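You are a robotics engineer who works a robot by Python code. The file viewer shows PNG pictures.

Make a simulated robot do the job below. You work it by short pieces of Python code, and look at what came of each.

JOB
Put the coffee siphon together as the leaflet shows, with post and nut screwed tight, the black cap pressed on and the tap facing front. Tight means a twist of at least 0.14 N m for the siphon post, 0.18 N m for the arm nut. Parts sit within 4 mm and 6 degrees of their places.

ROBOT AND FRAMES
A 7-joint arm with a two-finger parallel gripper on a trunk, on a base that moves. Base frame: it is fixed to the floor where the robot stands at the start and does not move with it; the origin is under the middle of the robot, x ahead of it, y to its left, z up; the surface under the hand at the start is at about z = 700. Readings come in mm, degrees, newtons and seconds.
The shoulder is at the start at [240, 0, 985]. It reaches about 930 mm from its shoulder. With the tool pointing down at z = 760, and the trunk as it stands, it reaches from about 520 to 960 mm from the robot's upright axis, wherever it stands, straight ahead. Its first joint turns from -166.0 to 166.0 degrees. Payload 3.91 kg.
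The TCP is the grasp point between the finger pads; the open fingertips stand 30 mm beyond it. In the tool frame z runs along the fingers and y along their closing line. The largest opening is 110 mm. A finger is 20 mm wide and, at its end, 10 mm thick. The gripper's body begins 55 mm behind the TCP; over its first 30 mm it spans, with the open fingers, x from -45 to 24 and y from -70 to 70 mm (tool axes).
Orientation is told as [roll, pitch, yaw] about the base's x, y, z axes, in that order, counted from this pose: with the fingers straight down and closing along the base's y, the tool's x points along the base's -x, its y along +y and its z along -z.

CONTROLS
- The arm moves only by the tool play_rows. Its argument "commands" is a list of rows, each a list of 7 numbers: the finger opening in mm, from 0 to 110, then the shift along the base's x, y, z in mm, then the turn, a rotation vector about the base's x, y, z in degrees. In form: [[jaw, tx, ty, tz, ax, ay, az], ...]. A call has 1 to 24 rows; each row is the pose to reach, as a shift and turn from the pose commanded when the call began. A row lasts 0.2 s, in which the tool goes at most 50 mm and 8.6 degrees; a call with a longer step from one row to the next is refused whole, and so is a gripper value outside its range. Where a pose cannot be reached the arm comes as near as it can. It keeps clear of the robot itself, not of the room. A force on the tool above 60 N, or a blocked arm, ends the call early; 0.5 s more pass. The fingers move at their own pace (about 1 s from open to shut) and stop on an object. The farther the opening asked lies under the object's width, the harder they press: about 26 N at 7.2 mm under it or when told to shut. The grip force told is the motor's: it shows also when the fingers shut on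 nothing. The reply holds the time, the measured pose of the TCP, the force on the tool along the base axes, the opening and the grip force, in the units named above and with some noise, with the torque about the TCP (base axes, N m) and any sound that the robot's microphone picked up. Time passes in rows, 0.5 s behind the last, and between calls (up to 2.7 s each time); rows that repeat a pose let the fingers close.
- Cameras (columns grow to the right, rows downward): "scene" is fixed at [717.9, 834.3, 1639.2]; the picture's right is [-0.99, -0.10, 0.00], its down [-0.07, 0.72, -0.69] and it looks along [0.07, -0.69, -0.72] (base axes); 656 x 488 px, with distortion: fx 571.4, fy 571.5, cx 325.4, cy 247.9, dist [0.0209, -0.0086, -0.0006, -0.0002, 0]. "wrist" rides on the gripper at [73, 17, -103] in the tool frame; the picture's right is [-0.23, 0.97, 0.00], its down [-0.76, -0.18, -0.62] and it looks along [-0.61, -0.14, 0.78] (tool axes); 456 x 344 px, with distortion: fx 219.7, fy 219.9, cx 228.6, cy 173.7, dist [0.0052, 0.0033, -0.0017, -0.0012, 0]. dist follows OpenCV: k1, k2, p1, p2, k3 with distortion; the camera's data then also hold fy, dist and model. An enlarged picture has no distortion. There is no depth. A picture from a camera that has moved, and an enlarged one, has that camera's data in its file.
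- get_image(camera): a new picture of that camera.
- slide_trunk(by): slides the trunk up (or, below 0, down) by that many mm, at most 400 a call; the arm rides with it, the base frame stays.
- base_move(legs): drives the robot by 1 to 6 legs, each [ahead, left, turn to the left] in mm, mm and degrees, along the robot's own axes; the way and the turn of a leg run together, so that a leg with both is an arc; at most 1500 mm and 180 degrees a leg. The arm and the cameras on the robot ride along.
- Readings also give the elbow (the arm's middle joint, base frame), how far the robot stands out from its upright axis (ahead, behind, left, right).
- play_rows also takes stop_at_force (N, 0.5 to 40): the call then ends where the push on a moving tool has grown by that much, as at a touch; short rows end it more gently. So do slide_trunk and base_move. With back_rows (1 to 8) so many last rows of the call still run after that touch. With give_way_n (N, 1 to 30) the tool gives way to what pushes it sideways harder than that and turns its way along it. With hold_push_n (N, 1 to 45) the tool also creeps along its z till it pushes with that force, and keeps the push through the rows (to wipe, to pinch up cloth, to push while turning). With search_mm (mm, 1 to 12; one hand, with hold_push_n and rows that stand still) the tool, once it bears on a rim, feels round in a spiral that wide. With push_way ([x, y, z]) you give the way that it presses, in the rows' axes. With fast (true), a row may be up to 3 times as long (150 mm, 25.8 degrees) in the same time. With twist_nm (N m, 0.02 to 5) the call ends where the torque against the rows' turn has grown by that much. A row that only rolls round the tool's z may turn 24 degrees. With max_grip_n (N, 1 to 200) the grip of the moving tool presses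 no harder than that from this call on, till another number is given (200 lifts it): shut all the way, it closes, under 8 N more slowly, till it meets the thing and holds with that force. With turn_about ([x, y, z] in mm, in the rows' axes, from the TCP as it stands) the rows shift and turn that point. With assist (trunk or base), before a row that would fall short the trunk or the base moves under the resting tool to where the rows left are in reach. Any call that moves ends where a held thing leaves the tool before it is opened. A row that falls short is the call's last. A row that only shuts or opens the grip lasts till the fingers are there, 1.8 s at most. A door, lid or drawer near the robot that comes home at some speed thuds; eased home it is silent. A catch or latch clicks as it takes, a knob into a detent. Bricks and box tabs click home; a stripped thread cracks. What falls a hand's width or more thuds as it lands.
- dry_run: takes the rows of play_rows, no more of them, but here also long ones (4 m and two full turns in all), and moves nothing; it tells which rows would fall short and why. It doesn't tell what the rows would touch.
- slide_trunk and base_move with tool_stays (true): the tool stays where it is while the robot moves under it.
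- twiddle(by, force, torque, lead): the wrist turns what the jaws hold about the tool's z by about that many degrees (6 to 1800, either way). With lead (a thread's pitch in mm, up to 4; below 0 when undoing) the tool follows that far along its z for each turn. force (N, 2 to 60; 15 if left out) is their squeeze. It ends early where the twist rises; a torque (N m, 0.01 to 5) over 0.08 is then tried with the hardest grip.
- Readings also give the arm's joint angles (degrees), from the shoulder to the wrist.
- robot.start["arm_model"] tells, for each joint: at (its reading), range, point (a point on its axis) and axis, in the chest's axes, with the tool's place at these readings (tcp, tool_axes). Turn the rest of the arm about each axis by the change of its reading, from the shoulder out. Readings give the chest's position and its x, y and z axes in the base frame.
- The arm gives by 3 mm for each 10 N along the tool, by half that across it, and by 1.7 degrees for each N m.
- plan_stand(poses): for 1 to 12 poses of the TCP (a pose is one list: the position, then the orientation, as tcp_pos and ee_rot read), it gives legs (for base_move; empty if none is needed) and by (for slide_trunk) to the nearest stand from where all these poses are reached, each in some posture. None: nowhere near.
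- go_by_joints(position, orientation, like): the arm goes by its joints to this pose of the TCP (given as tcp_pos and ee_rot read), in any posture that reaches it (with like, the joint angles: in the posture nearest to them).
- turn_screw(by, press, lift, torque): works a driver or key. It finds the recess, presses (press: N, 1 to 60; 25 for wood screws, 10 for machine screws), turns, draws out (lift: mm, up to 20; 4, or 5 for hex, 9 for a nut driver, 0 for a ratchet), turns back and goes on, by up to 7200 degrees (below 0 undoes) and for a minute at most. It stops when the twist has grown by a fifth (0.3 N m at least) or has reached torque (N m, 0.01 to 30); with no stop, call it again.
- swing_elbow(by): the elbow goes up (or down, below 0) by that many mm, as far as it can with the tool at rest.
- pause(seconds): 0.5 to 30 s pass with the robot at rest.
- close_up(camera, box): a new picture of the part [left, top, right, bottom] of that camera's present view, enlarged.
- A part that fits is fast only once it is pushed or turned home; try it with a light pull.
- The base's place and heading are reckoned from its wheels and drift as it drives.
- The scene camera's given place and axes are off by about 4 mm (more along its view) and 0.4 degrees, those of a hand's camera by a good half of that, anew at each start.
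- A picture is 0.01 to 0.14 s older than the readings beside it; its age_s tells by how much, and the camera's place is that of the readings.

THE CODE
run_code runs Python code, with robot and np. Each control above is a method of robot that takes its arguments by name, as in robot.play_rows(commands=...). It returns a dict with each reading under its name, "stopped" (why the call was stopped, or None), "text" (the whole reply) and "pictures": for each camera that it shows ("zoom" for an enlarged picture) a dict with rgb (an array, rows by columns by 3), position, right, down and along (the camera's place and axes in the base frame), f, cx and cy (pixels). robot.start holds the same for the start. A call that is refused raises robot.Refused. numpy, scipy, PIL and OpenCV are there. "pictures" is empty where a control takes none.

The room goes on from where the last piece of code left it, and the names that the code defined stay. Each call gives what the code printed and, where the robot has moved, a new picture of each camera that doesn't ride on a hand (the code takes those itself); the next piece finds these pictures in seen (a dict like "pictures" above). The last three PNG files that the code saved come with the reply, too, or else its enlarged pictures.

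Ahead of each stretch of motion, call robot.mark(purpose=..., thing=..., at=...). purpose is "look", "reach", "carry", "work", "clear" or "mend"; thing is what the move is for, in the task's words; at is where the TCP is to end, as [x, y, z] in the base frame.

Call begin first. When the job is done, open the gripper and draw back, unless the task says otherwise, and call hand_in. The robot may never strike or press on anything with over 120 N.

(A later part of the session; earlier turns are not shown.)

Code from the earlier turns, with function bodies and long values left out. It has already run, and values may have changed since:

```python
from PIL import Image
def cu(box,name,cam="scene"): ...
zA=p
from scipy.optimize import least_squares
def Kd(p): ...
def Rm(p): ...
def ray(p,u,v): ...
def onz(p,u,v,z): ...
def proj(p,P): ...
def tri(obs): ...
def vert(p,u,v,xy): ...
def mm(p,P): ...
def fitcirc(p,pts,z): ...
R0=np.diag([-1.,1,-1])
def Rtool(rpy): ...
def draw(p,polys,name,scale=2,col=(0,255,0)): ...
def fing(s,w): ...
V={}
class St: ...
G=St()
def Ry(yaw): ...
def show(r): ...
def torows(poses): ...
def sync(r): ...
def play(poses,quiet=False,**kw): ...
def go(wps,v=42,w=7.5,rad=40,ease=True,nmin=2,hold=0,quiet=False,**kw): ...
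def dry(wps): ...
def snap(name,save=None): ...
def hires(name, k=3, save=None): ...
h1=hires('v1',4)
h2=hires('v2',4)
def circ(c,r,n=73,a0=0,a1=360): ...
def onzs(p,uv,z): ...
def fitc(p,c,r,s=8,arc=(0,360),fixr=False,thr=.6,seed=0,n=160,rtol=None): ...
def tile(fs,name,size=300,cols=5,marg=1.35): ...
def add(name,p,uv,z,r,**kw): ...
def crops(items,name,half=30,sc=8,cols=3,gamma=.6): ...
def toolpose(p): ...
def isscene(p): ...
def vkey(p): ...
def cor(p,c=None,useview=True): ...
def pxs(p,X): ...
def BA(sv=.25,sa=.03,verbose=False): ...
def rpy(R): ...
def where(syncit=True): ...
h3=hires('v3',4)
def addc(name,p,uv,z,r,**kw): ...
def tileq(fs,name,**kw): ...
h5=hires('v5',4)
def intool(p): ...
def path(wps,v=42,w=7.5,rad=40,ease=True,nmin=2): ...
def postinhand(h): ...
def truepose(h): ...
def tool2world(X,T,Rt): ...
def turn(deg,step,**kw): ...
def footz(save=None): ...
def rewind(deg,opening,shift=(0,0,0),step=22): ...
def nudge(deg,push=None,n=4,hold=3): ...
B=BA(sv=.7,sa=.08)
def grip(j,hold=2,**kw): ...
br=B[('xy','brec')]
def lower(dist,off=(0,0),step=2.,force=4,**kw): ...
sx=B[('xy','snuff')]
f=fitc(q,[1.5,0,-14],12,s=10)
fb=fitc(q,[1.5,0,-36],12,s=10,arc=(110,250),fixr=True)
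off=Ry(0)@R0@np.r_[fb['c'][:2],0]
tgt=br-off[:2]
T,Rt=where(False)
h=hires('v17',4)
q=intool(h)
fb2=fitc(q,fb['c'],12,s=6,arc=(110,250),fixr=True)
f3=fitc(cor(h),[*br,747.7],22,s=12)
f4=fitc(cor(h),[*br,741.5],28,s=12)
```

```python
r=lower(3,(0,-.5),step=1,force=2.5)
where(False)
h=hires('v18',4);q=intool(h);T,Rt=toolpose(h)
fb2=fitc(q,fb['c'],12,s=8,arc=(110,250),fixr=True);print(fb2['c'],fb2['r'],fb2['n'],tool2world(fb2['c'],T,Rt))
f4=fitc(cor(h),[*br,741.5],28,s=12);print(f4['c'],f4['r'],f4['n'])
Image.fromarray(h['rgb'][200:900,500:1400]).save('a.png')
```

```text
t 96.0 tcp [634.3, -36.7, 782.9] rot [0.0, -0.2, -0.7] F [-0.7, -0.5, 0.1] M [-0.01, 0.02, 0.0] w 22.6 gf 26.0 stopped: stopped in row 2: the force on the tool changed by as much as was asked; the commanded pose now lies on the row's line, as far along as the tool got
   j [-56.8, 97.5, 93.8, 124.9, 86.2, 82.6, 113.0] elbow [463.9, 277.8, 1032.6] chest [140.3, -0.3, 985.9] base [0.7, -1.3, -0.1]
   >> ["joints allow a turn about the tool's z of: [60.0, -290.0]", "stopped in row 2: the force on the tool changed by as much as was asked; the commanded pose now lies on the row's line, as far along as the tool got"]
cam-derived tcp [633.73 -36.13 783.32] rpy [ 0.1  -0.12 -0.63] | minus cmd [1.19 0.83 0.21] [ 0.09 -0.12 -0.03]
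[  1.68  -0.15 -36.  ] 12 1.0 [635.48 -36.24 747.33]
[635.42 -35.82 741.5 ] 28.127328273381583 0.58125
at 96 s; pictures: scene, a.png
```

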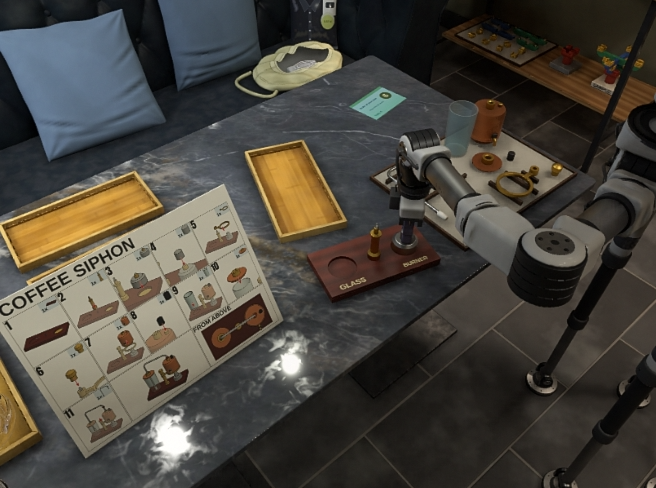

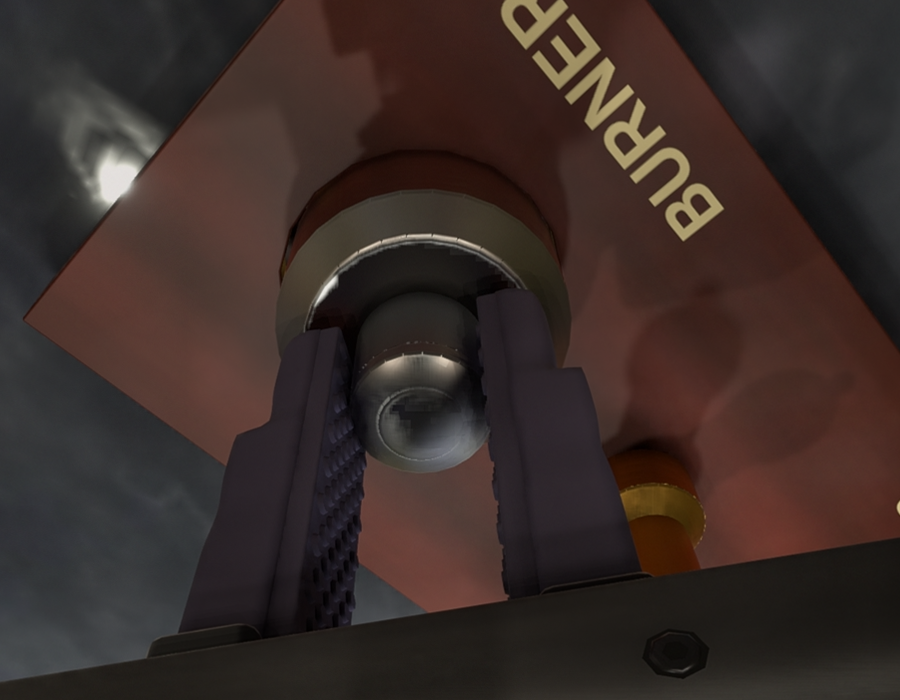

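```python
hub=B[('xy','hub')];ring=B[('xy','ring')];u=(ring-hub)/np.linalg.norm(ring-hub);v=np.array([-u[1],u[0]]);print(np.linalg.norm(ring-hub),np.degrees(np.arctan2(u[1],u[0])))
def L(a,b,z): return np.r_[hub+u*a+v*b,z]
def polys(z,w): return [np.array([L(9,w,z),L(32,w,z)]),np.array([L(9,-w,z),L(32,-w,z)]),circ([*hub,734.7],11),circ([*hub,734.7],5.4),circ([*ring,726.7],37),circ([*ring,726.7],44)]
ims=[]
for p in (h1,h2,h5,zA):
    c=cor(p);m=proj(c,L(22,0,725))[0];s=5 if p is not h5 else 4
    im=draw(c,polys(726.7,6),None,s);x,y=(m*s).astype(int);ims.append((255*(im[y-350:y+350,x-350:x+350]/255.)**.7).astype(np.uint8))
Image.fromarray(np.vstack([np.hstack(ims[:2]),np.hstack(ims[2:])])).save('a.png')
```

```text
75.12742693894495 45.063567964938606
at 96 s; pictures: a.png
```

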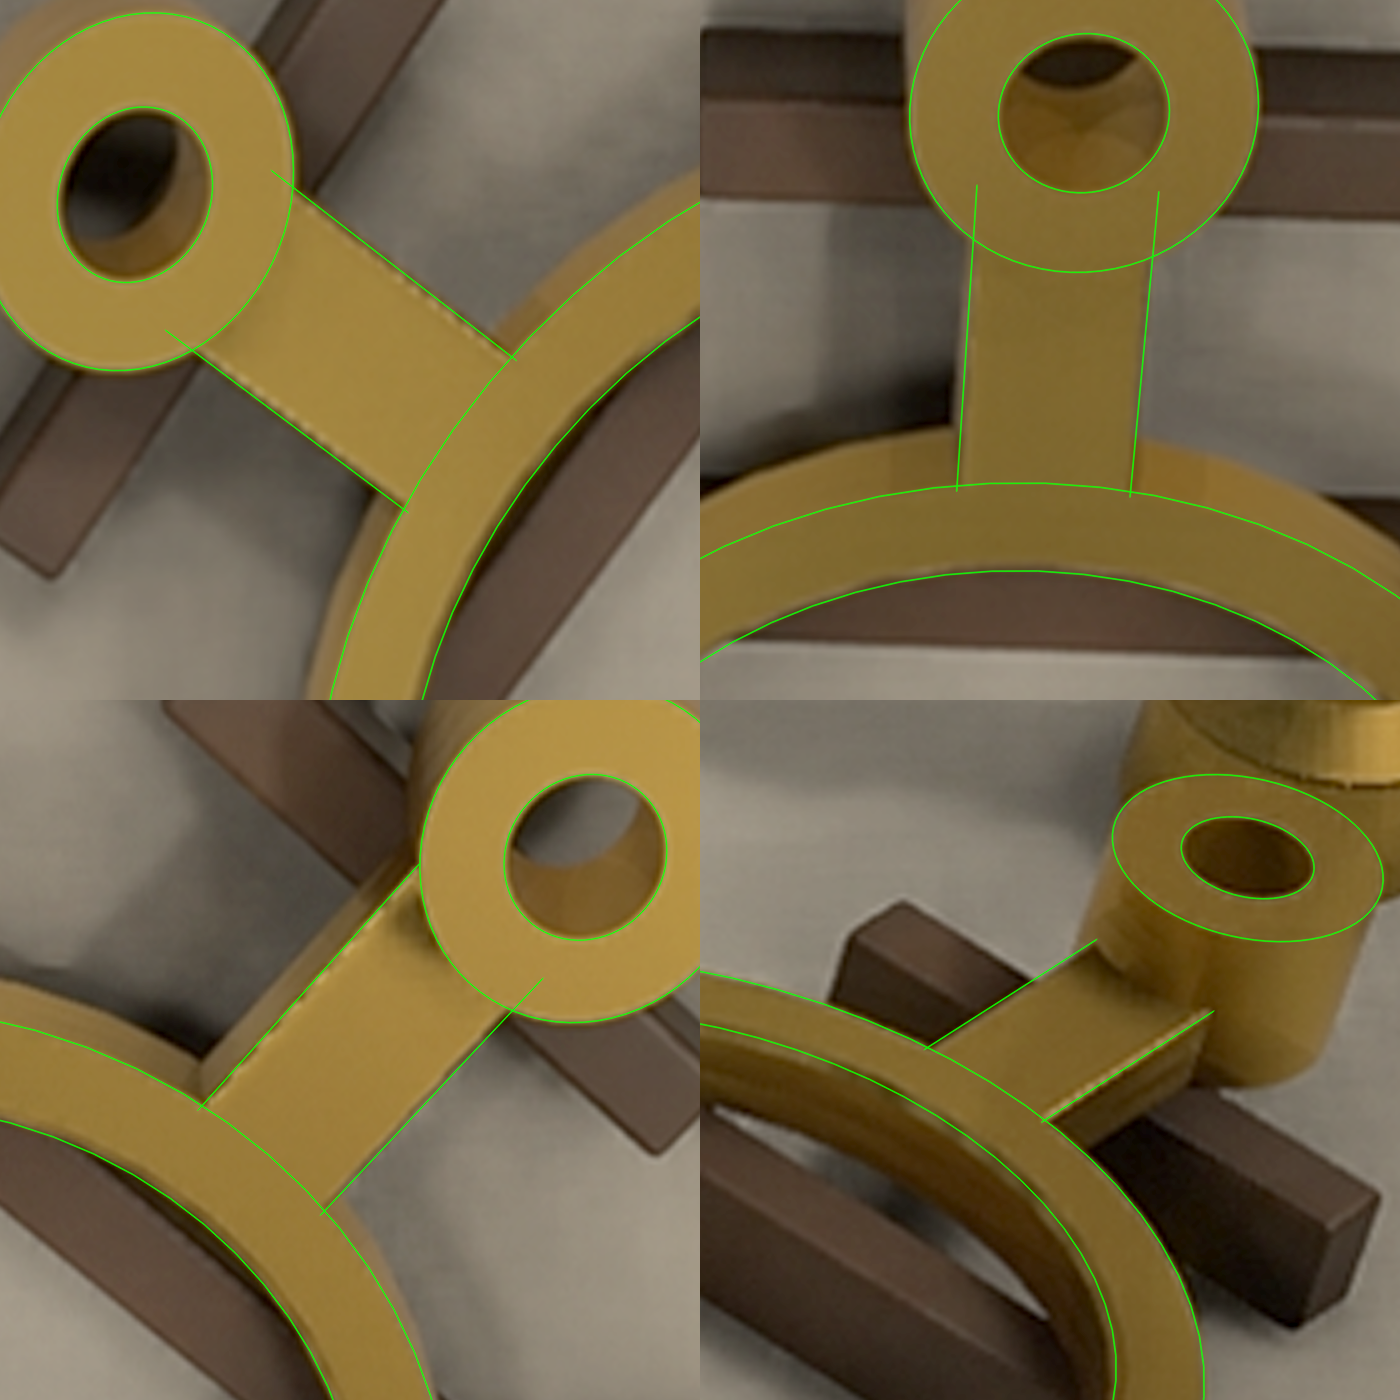

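```python
G.p=np.array([634.0,-36.4,783.0])
robot.mark(purpose="clear",thing="burner cap",at=[632,-39,840])
r=grip(36,hold=0,quiet=True)
nk=hub+20.5*u
robot.mark(purpose="reach",thing="ring arm",at=[*nk,748.3])
r=go([([632,-38,840],Ry(2)),([*nk,830],Ry(45.06)),([*nk,753],Ry(45.06))],v=40,rad=36,hold=1)
T,Rt=where(False)
def ringinhand(h,zt,guess=-20.5):
    q=intool(h)
    a=fitc(q,[guess,0,734.7-zt],11,s=16,rtol=.6);b=fitc(q,a['c'],5.35,s=5);c=fitc(q,[a['c'][0]+75.1,a['c'][1],726.7-zt],37,s=14,rtol=1.5)
    for f in(a,b,c): print(f['c'],round(f['r'],2),f['n'])
    return a,b,c
h=hires('v19',4)
fs=ringinhand(h,T[2])
Image.fromarray(h['rgb'][200:900,500:1400]).save('a.png');tile(fs,'b.png',cols=3,size=400)
zS=cu([370,205,440,257],"c.png")
```

```text
>> ['mean force: [0.17, -0.07, 0.87]', "joints allow a turn about the tool's z of: [60.0, -290.0]"]
t 100.1 tcp [333.2, -309.9, 752.1] rot [0.1, -0.1, 45.0] F [-0.4, 0.5, 0.0] M [0.02, 0.02, 0.03] w 35.4 gf 0.1 stopped: None
   j [6.5, 102.6, 101.1, 137.5, 89.3, 73.4, -7.6] elbow [582.1, -76.1, 1058.0] chest [140.9, -0.3, 988.4] base [0.7, -1.3, -0.1]
   >> ["joints allow a turn about the tool's z of: [180.0, -160.0]"]
cam-derived tcp [ 333.01 -311.7   751.69] rpy [ 0.13 -0.02 45.12] | minus cmd [ 1.07 -0.47 -1.31] [0.11 0.08 0.06]
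[-21.23   1.46 -16.99] 11.12 0.98125
[-21.22   1.48 -16.99] 5.33 0.975
[ 53.94   1.55 -24.99] 37.13 0.2625
at 100 s; pictures: scene, a.png, b.png, c.png
```

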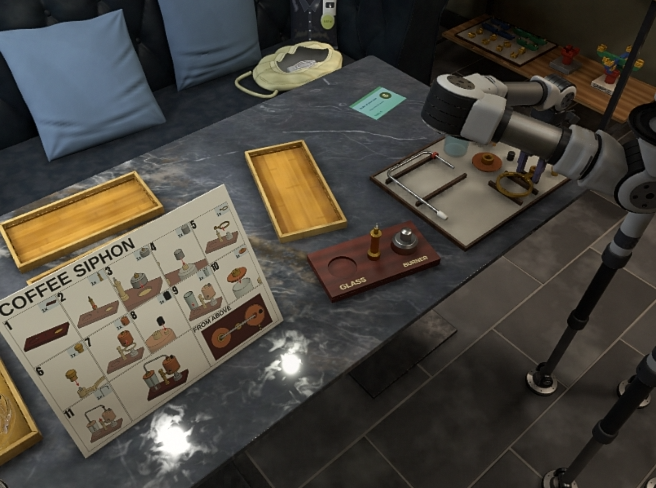

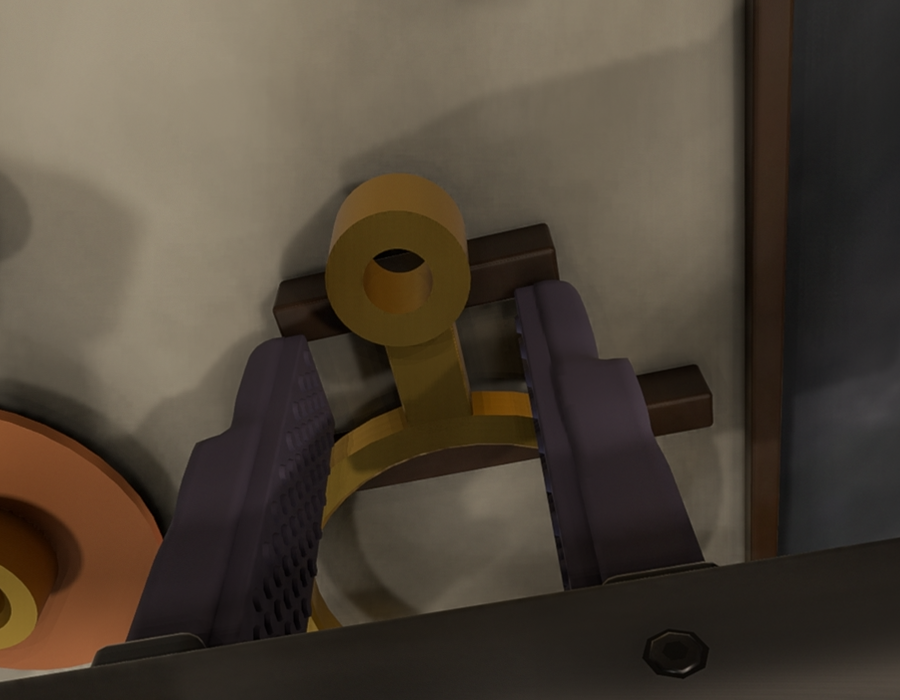

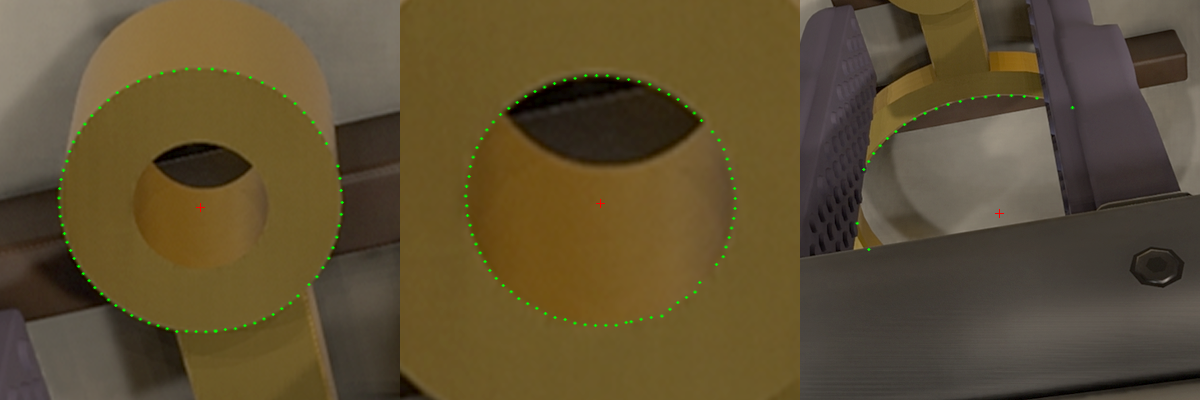

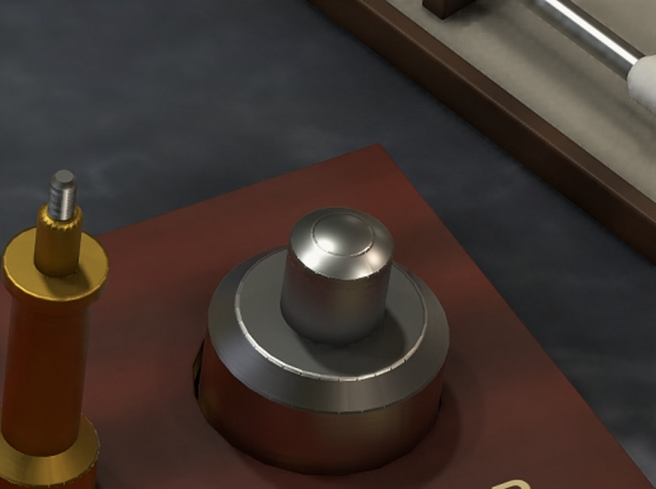

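```python
def h2w(d): return G.R@R0@np.array(d,float)
tp=G.p+h2w([-.8,1.5,-2.8])
r=play([(tp,G.R.copy(),G.jaw)]*2+[(tp,G.R.copy(),0.)]*3)
T,Rt=where(False)
h=hires('v20',4);fs=ringinhand(h,748.5)
robot.mark(purpose="carry",thing="ring arm",at=[683,-9,826])
r=go([(tp+[0,0,25],None)],v=12,hold=2)
h=hires('v21',4);fs=ringinhand(h,748.5)
Image.fromarray(np.hstack([V['v20_hi']['rgb'][300:850,650:1200],h['rgb'][300:850,650:1200]])).save('a.png')
```

```text
t 101.8 tcp [331.3, -310.5, 751.0] rot [0.0, -0.1, 45.0] F [-1.9, -0.3, 6.0] M [0.09, -0.04, 0.0] w 11.5 gf 26.2 stopped: None
   j [6.9, 102.5, 101.2, 137.5, 89.6, 73.3, -8.1] elbow [586.5, -78.6, 1057.8] chest [140.7, -0.2, 988.5] base [0.7, -1.3, -0.1]
   >> ['mean force: [-0.2, 0.51, 4.56]', "joints allow a turn about the tool's z of: [180.0, -160.0]"]
cam-derived tcp [ 330.14 -310.72  751.08] rpy [ 0.06 -0.   45.01] | minus cmd [-0.17  0.01  0.88] [ 0.05  0.05 -0.05]
[-20.46   0.17 -13.8 ] 10.91 0.98125
[-20.46   0.17 -13.8 ] 5.23 0.93125
[ 53.8    0.25 -21.8 ] 37.33 0.2375
t 103.1 tcp [331.0, -310.9, 774.8] rot [0.0, -0.1, 45.0] F [0.0, -0.1, -0.8] M [0.02, 0.05, 0.04] w 11.5 gf 25.9 stopped: None
   j [5.8, 104.3, 97.2, 137.9, 85.6, 74.7, -7.2] elbow [585.4, -71.1, 1073.1] chest [140.9, -0.3, 988.4] base [0.7, -1.3, -0.1]
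   >> ['mean force: [-0.16, 0.48, -1.03]', "joints allow a turn about the tool's z of: [180.0, -160.0]"]
[-20.46   0.18 -13.8 ] 10.9 0.9875
[-20.47   0.17 -13.8 ] 5.25 0.925
[ 53.76   0.52 -21.8 ] 37.1 0.23125
at 103 s; pictures: scene, a.png
```

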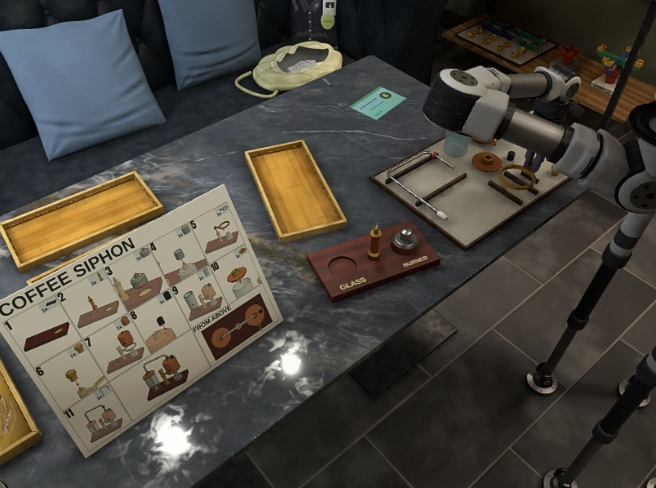

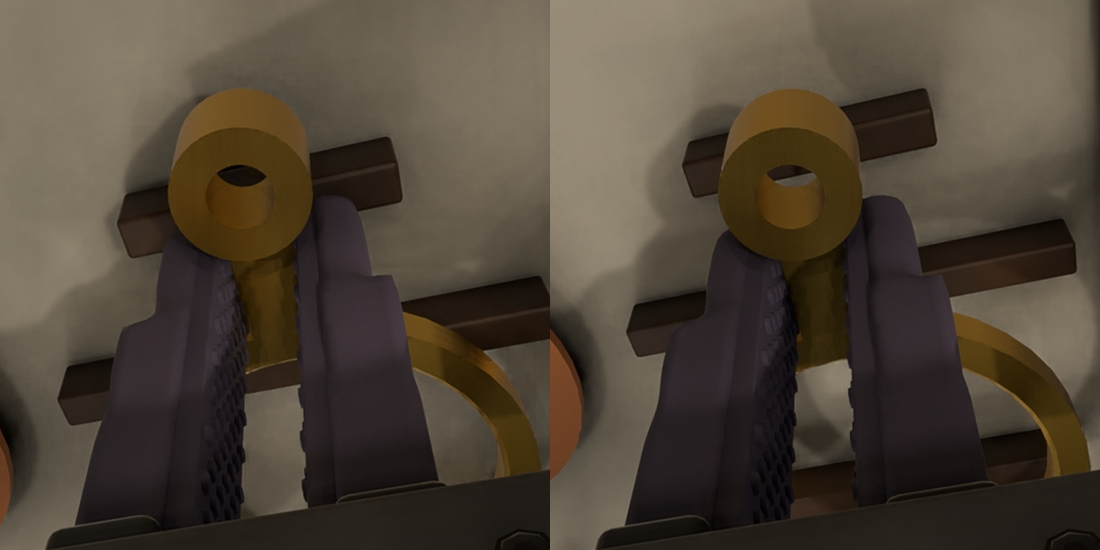

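```python
fs=ringinhand(h,750.3)
hubH=fs[0]['c'].copy()
stud=B[('xy','stud')];ax=(B[('xy','grec')]-B[('xy','brec')]);byaw=np.degrees(np.arctan2(ax[1],ax[0]));print(byaw)
Rp=Ry(180+byaw-.1)
tgt=stud-(Rp@R0@hubH)[:2];print(tgt)
G.p=G.p+[.3,0,0]
ps=path([([340,-303,850],Ry(60)),([540,-130,885],Ry(140)),([*tgt,882],Rp),([*tgt,864],Rp)],v=40,w=8.2,rad=40);print(len(ps))
r=play(ps)
T,Rt=where(False)
h=hires('v22',4);fs=ringinhand(h,750.3)
c=cor(h)
a=fitc(c,[*stud,734.4],13.93,s=12);b=fitc(c,[*stud,793.4],12,s=12,arc=(-40,100));print(a['c'],a['r'],a['n'],b['c'],b['r'],b['n'])
print(tool2world(fs[0]['c'],T,Rt))
Image.fromarray(h['rgb'][100:800,500:1400]).save('a.png');tile([a,b],'b.png',cols=2,size=400)
zS=cu([350,190,430,250],"c.png")
```

```text
[-19.64  -0.08 -15.6 ] 11.06 0.98125
[-19.64  -0.09 -15.6 ] 5.32 0.925
[ 55.6    0.27 -23.6 ] 37.63 0.2625
30.698394756618217
[683.97  -8.88]
23
t 108.1 tcp [685.1, -9.8, 863.1] rot [0.1, 0.0, -149.4] F [0.4, -0.4, -1.3] M [0.03, -0.03, -0.07] w 11.5 gf 25.3 stopped: None
   j [-57.2, 107.3, 88.6, 113.7, 73.5, 84.3, -86.6] elbow [455.9, 272.1, 1092.9] chest [139.1, -0.6, 985.5] base [0.7, -1.3, -0.1]
   >> ["joints allow a turn about the tool's z of: [260.0, -90.0]"]
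cam-derived tcp [685.71  -9.05 861.46] rpy [   0.02   -0.05 -149.17] | minus cmd [ 1.74 -0.17 -2.54] [-0.05  0.03  0.24]
[-19.66  -0.12 -15.6 ] 11.06 0.9125
[-19.66  -0.1  -15.6 ] 5.29 1.0
[ 55.56   0.1  -23.6 ] 37.67 0.24375
[700.86   1.05 734.4 ] 14.125730151966533 0.7 [700.93   1.21 793.4 ] 11.319183115427261 0.88125
[702.52   1.11 845.84]
at 108 s; pictures: scene, a.png, b.png, c.png
```

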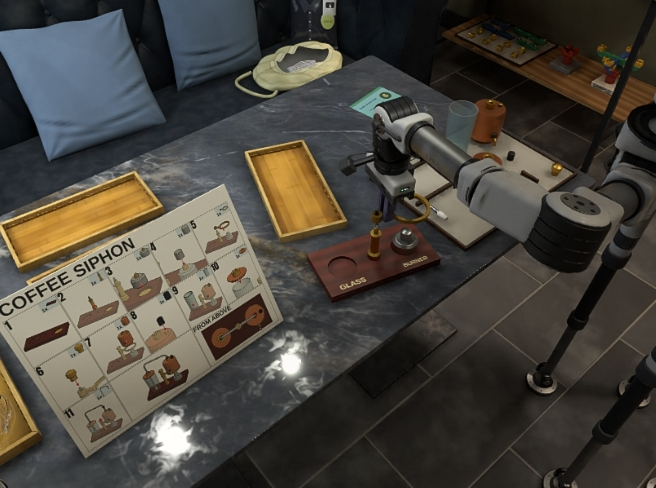

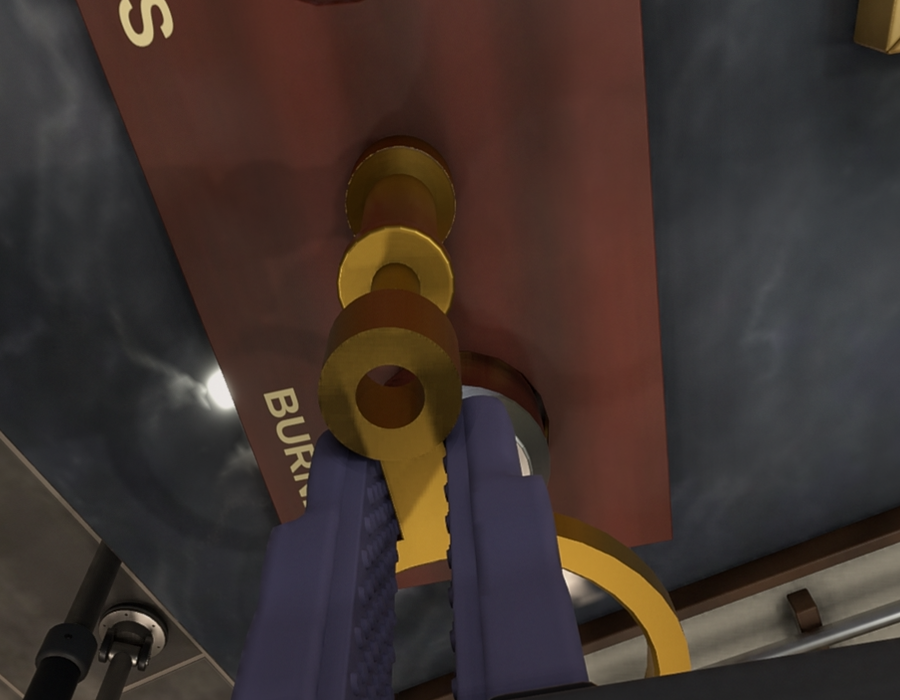

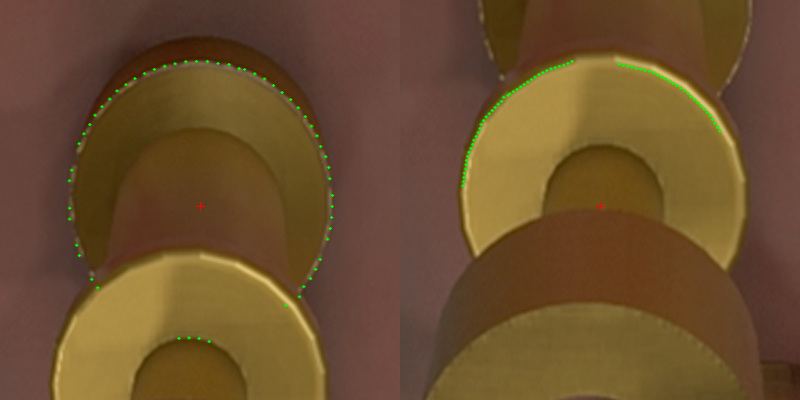

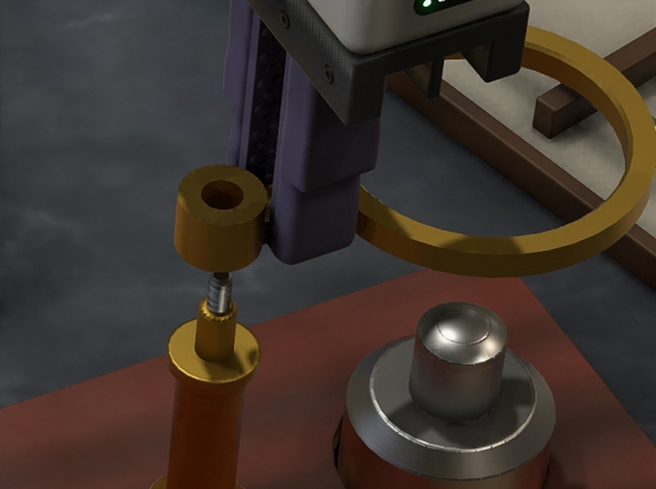

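```python
r=lower(16,(-1.55,.1),step=4,force=4)
T,Rt=where(False)
h=hires('v23',4);fs=ringinhand(h,750.3)
c=cor(h)
a=fitc(c,[*stud,734.4],13.93,s=12);b=fitc(c,[*stud,793.4],11.4,s=8,arc=(-30,90),fixr=True);print(a['c'],a['r'],a['n'],b['c'],b['r'],b['n'])
print(tool2world(fs[0]['c'],T,Rt))
Image.fromarray(h['rgb'][200:600,700:1100]).resize((1000,1000),Image.BICUBIC).save('a.png')
zS=cu([355,205,405,242],"c.png")
```

```text
t 109.2 tcp [683.0, -8.5, 847.5] rot [0.0, 0.1, -149.5] F [-0.6, 0.1, -1.7] M [0.01, -0.02, -0.04] w 11.5 gf 26.3 stopped: None
   j [-57.3, 106.5, 90.2, 114.8, 75.0, 83.0, -87.2] elbow [456.4, 274.1, 1088.3] chest [139.0, -0.6, 985.5] base [0.7, -1.3, -0.1]
   >> ["joints allow a turn about the tool's z of: [260.0, -90.0]"]
cam-derived tcp [683.77  -9.32 846.97] rpy [   0.     0.1 -149.3] | minus cmd [ 1.35 -0.54 -1.03] [ 0.05 -0.09  0.1 ]
[-19.66  -0.11 -15.6 ] 11.07 0.9
[-19.66  -0.1  -15.6 ] 5.29 1.0
[ 55.62   0.1  -23.6 ] 37.7 0.23125
[702.13   0.76 734.4 ] 14.200679447258452 0.61875 [702.12   0.86 793.4 ] 11.4 0.875
[700.63   0.83 831.41]
at 109 s; pictures: scene, a.png, c.png
```

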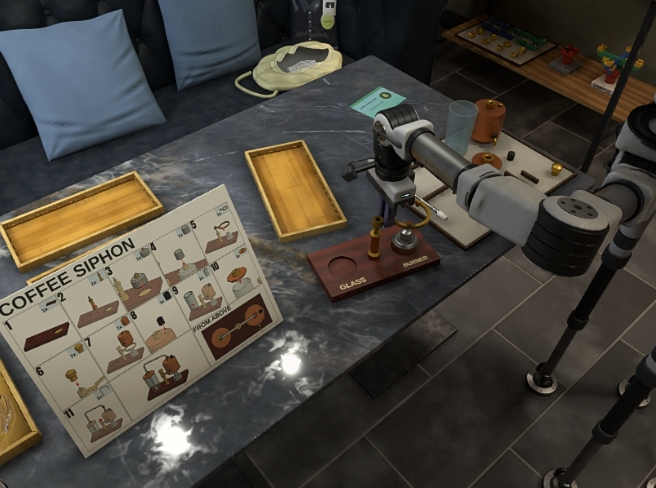

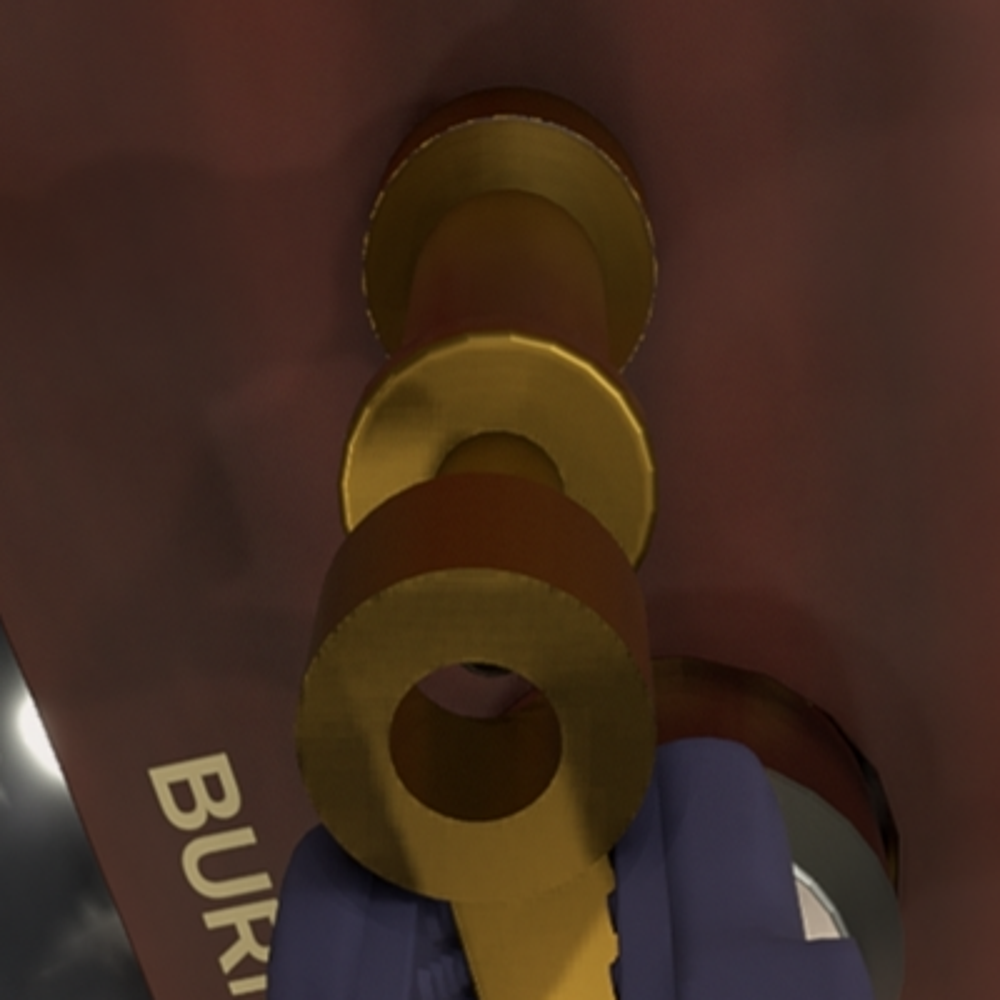

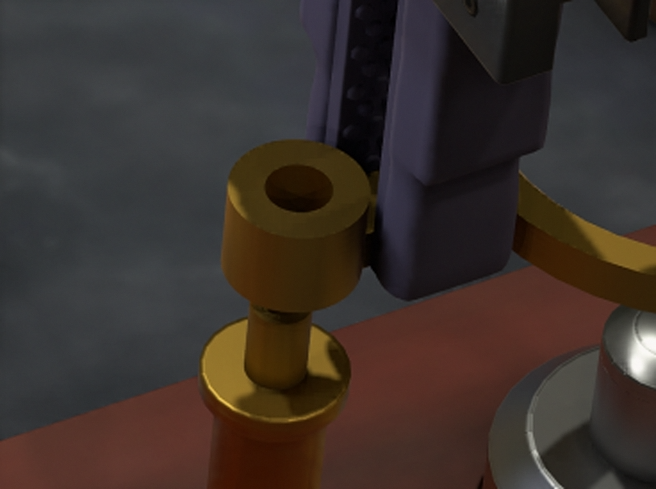

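```python
tp=G.p+[1.3,0,0]
ps=[(tp+[0,0,-d],G.R.copy(),0.) for d in (0.5,2,3.5,5,7,9.5,12,14.5,17,19,20.5,22,23.5)]
r=play(ps,stop_at_force=6)
T,Rt=where(False)
h=hires('v24',4);fs=ringinhand(h,750.3)
Image.fromarray(h['rgb'][200:600,700:1100]).resize((800,800),Image.BICUBIC).save('a.png')
zS=cu([355,205,425,257],"c.png")
```

```text
t 112.1 tcp [682.6, -8.6, 825.4] rot [0.2, 0.0, -149.5] F [0.2, -3.0, 0.1] M [-0.04, -0.02, -0.01] w 11.5 gf 25.7 stopped: None
   j [-56.9, 104.9, 92.8, 115.2, 77.4, 81.1, -87.5] elbow [459.1, 270.9, 1076.3] chest [138.8, -0.7, 985.5] base [0.7, -1.3, -0.1]
   >> ["joints allow a turn about the tool's z of: [260.0, -90.0]"]
cam-derived tcp [684.55 -10.4  823.55] rpy [   0.14    0.01 -149.3 ] | minus cmd [ 0.83 -1.63 -0.95] [-0.11 -0.08  0.1 ]
[-19.65  -0.1  -15.6 ] 11.07 0.8625
[-19.66  -0.07 -15.6 ] 5.29 0.81875
[ 55.64   0.08 -23.6 ] 37.73 0.25
at 112 s; pictures: scene, a.png, c.png
```

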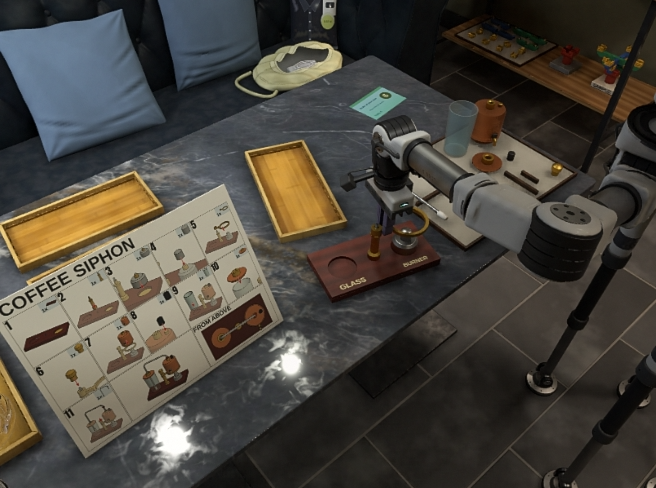

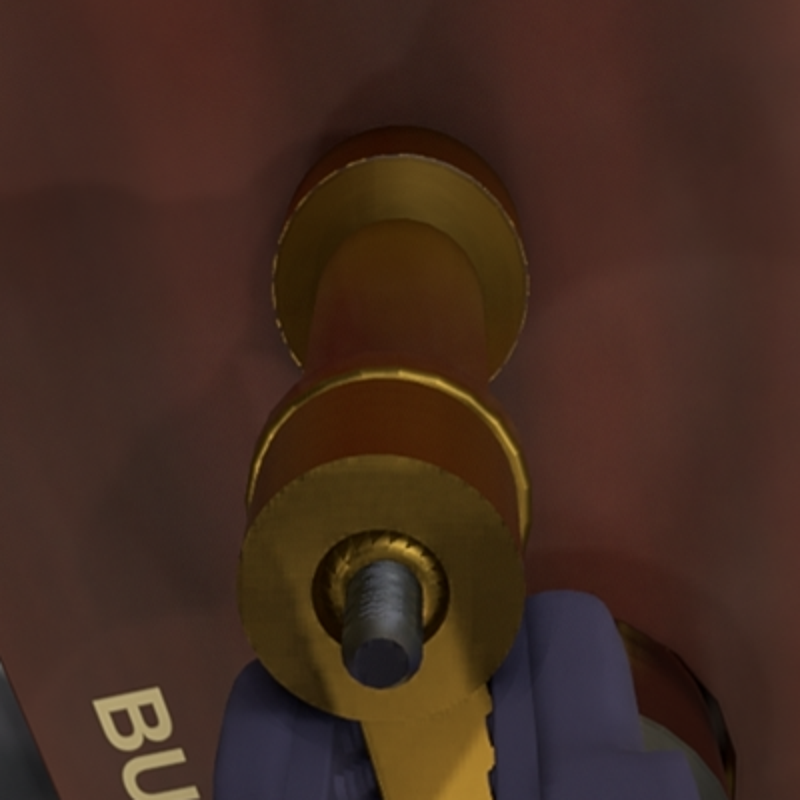

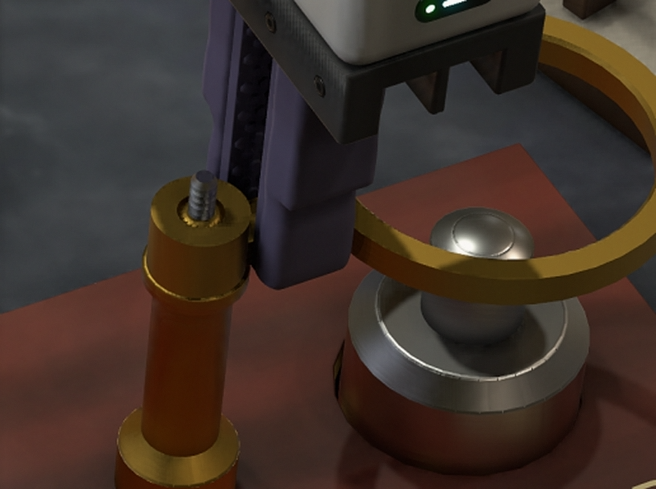

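```python
nx=B[('xy','nut')]
crops([(h3,1165,440),(V['v8_hi'],1130,590),(h5,1258,262)],'a.png',half=90,sc=3)
c=cor(h3)
for z in (730,732,734):
    X=np.array([onz(c,*p,z)[:2]-nx for p in [(1235,427),(1221,393),(1175,384),(1130,399),(1228,473),(1160,511)]]);print(z,np.linalg.norm(X,axis=1),np.degrees(np.arctan2(X[:,1],X[:,0]))%36)
```

```text
730 [13.4  13.58 12.09 12.44 14.68 14.03] [ 9.22  6.7  12.   16.63  6.09 16.19]
732 [12.95 13.7  12.79 13.28 13.66 13.01] [13.41 10.75 14.51 16.14  8.32 13.99]
734 [12.57 13.89 13.51 14.13 12.67 12.  ] [17.88 14.7  16.76 15.71 10.89 11.42]
at 112 s; pictures: a.png
```

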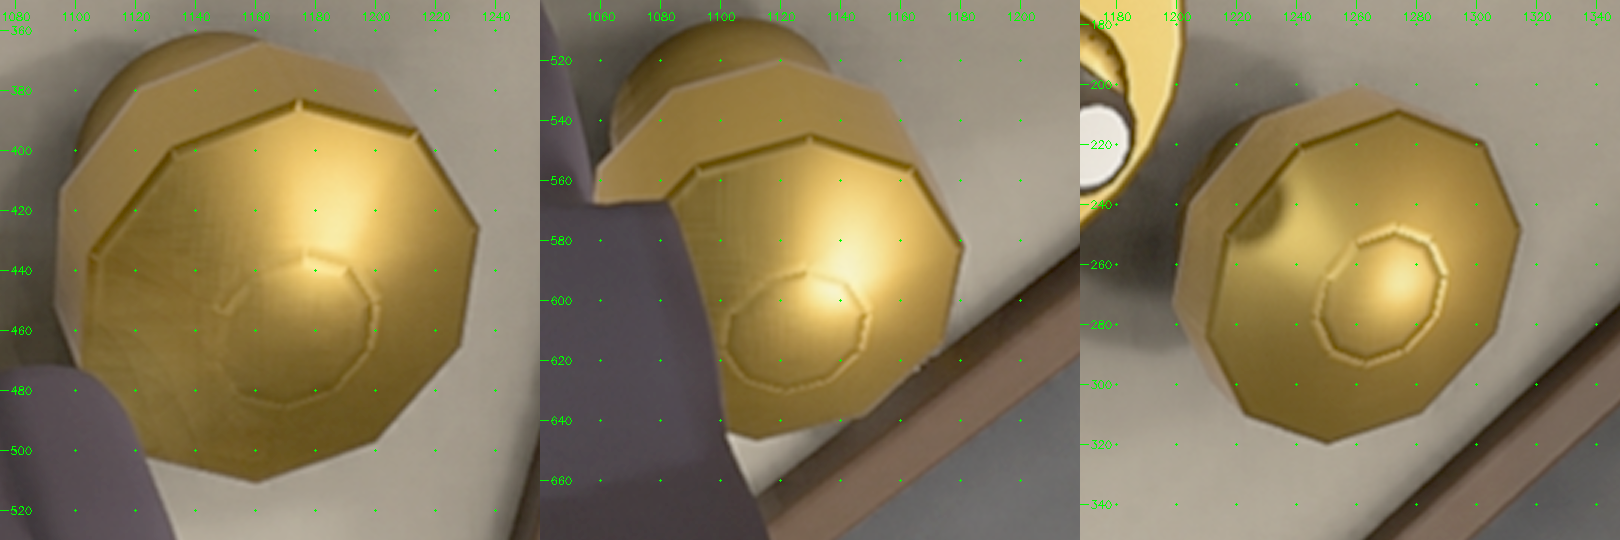

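```python
G.p=np.array([683.8,-9.2,824.4])
robot.mark(purpose="clear",thing="ring arm",at=[683,-9,880])
r=grip(42,hold=0,quiet=True)
robot.mark(purpose="reach",thing="arm nut",at=[*nx,746])
r=go([([683.8,-9.2,890],Ry(210.6)),([*nx,835],Ry(157.5)),([*nx,746],Ry(157.5))],v=42,rad=36,hold=1)
T,Rt=where(False)
h=hires('v25',4)
Image.fromarray(h['rgb'][300:800,650:1200]).resize((1100,1000),Image.BICUBIC).save('a.png')
zS=cu([355,205,435,265],"c.png")
```

```text
>> ['mean force: [0.15, -1.1, 0.5]', "joints allow a turn about the tool's z of: [260.0, -90.0]"]
t 116.8 tcp [256.5, -343.8, 745.6] rot [0.1, 0.0, 157.6] F [0.1, 0.9, 0.3] M [-0.01, 0.03, 0.03] w 42.3 gf 0.1 stopped: None
   j [22.6, 103.5, 102.5, 134.1, 88.9, 71.7, -132.6] elbow [551.6, -164.7, 1064.4] chest [139.6, -0.5, 986.1] base [0.7, -1.3, -0.1]
   >> ["joints allow a turn about the tool's z of: [300.0, -40.0]"]
cam-derived tcp [ 257.4  -343.96  746.58] rpy [  0.16   0.06 157.67] | minus cmd [-1.15 -0.39  0.58] [-0.17  0.    0.17]
at 117 s; pictures: scene, a.png, c.png
```

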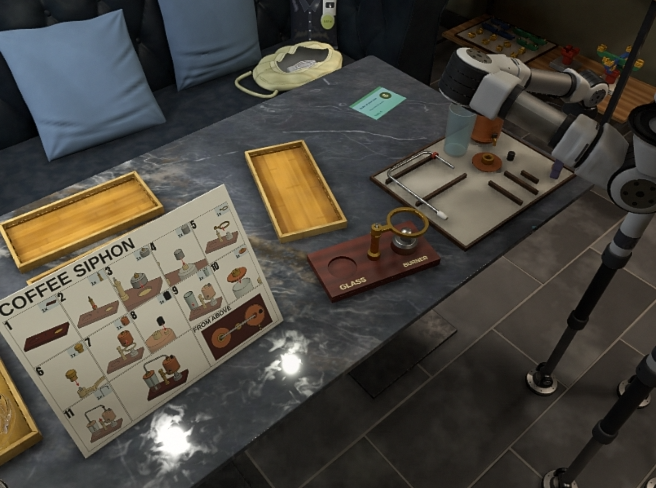

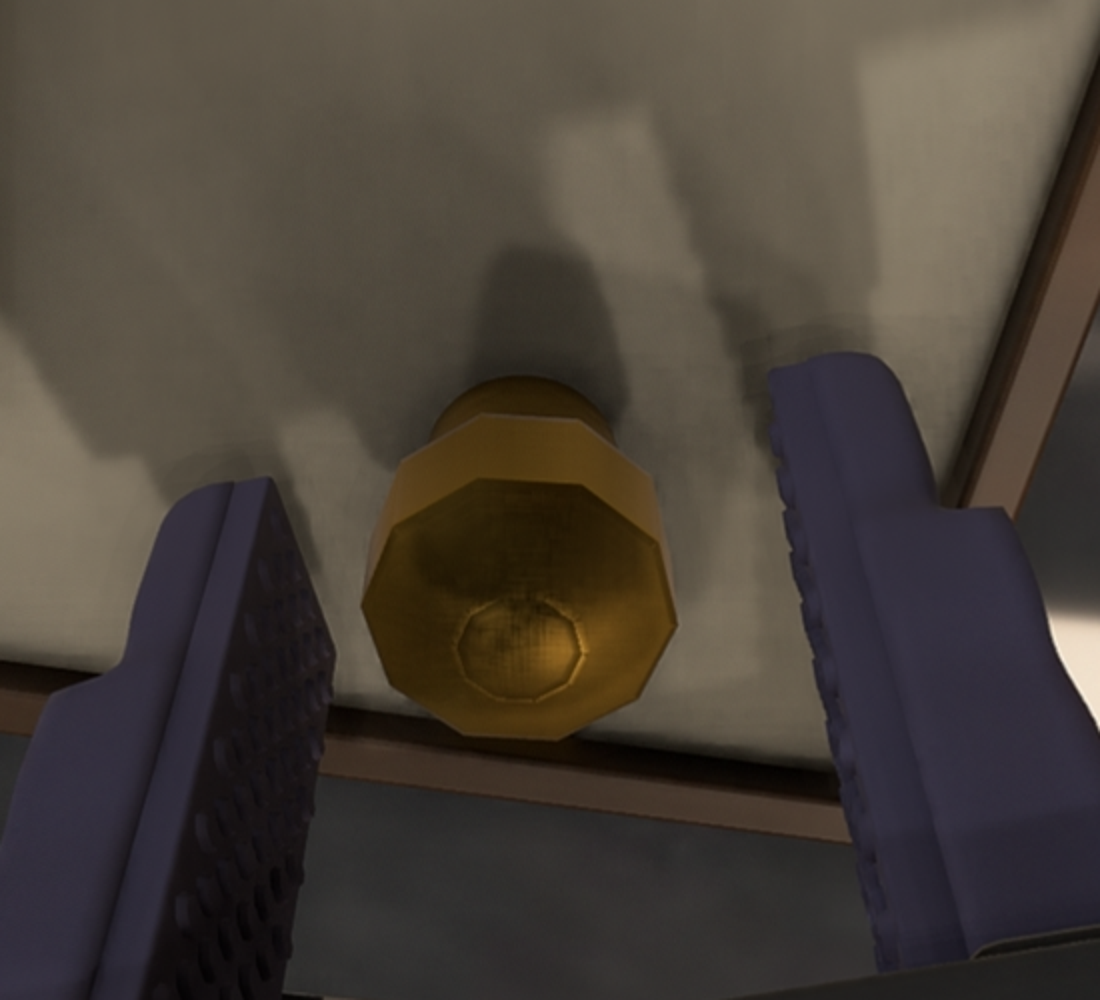

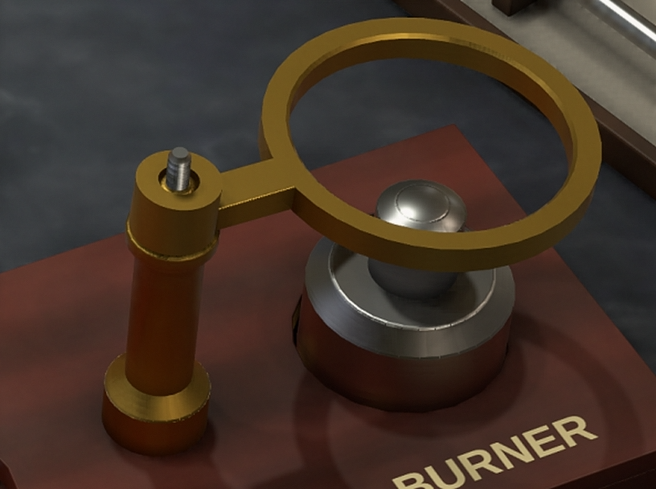

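```python
q=intool(h)
pts=[(474,479),(582,484),(661,539),(678,624),(639,700),(556,741),(463,736),(389,685),(361,606),(391,528)]
def nutfit(q,pts):
    def res(x):
        a=np.radians(x[3]-36*np.arange(10));P=np.c_[x[0]+x[4]*np.cos(a),x[1]+x[4]*np.sin(a),np.full(10,x[2])]
        return np.r_[(proj(q,P)-pts).ravel(),(x[4]-13)*10]
    s=min((least_squares(res,[0,0,-14,a0,13]) for a0 in (0,90,180,270)),key=lambda s:s.cost);return s.x,s.cost
print(nutfit(q,np.array(pts)/2-.25+[650,300]))
def ringpos(save=None):
    z=robot.close_up(camera="scene",box=[360,200,440,260])["pictures"]["zoom"];c=cor(z)
    a=fitc(c,[*br,800.9],44,s=14,arc=(150,360),fixr=True);b=fitc(c,[*br,800.9],37,s=14,arc=(20,160),fixr=True)
    print('ring',a['c'],a['n'],b['c'],b['n'],'angle',np.degrees(np.arctan2(*(stud-a['c'][:2])[::-1])))
    if save: draw(c,[circ([*br,800.9],44),circ([*br,800.9],37),circ([*stud,808.9],11)],save,2)
ringpos('a.png')
```

```text
(array([-152.49,   37.23,  229.3 ,    1.26,   13.  ]), np.float64(5.0019535094327665))
ring [636.87 -32.39 800.9 ] 0.275 [634.86 -33.61 800.9 ] 0.64375 angle 27.7032489693324
at 117 s; pictures: a.png
```

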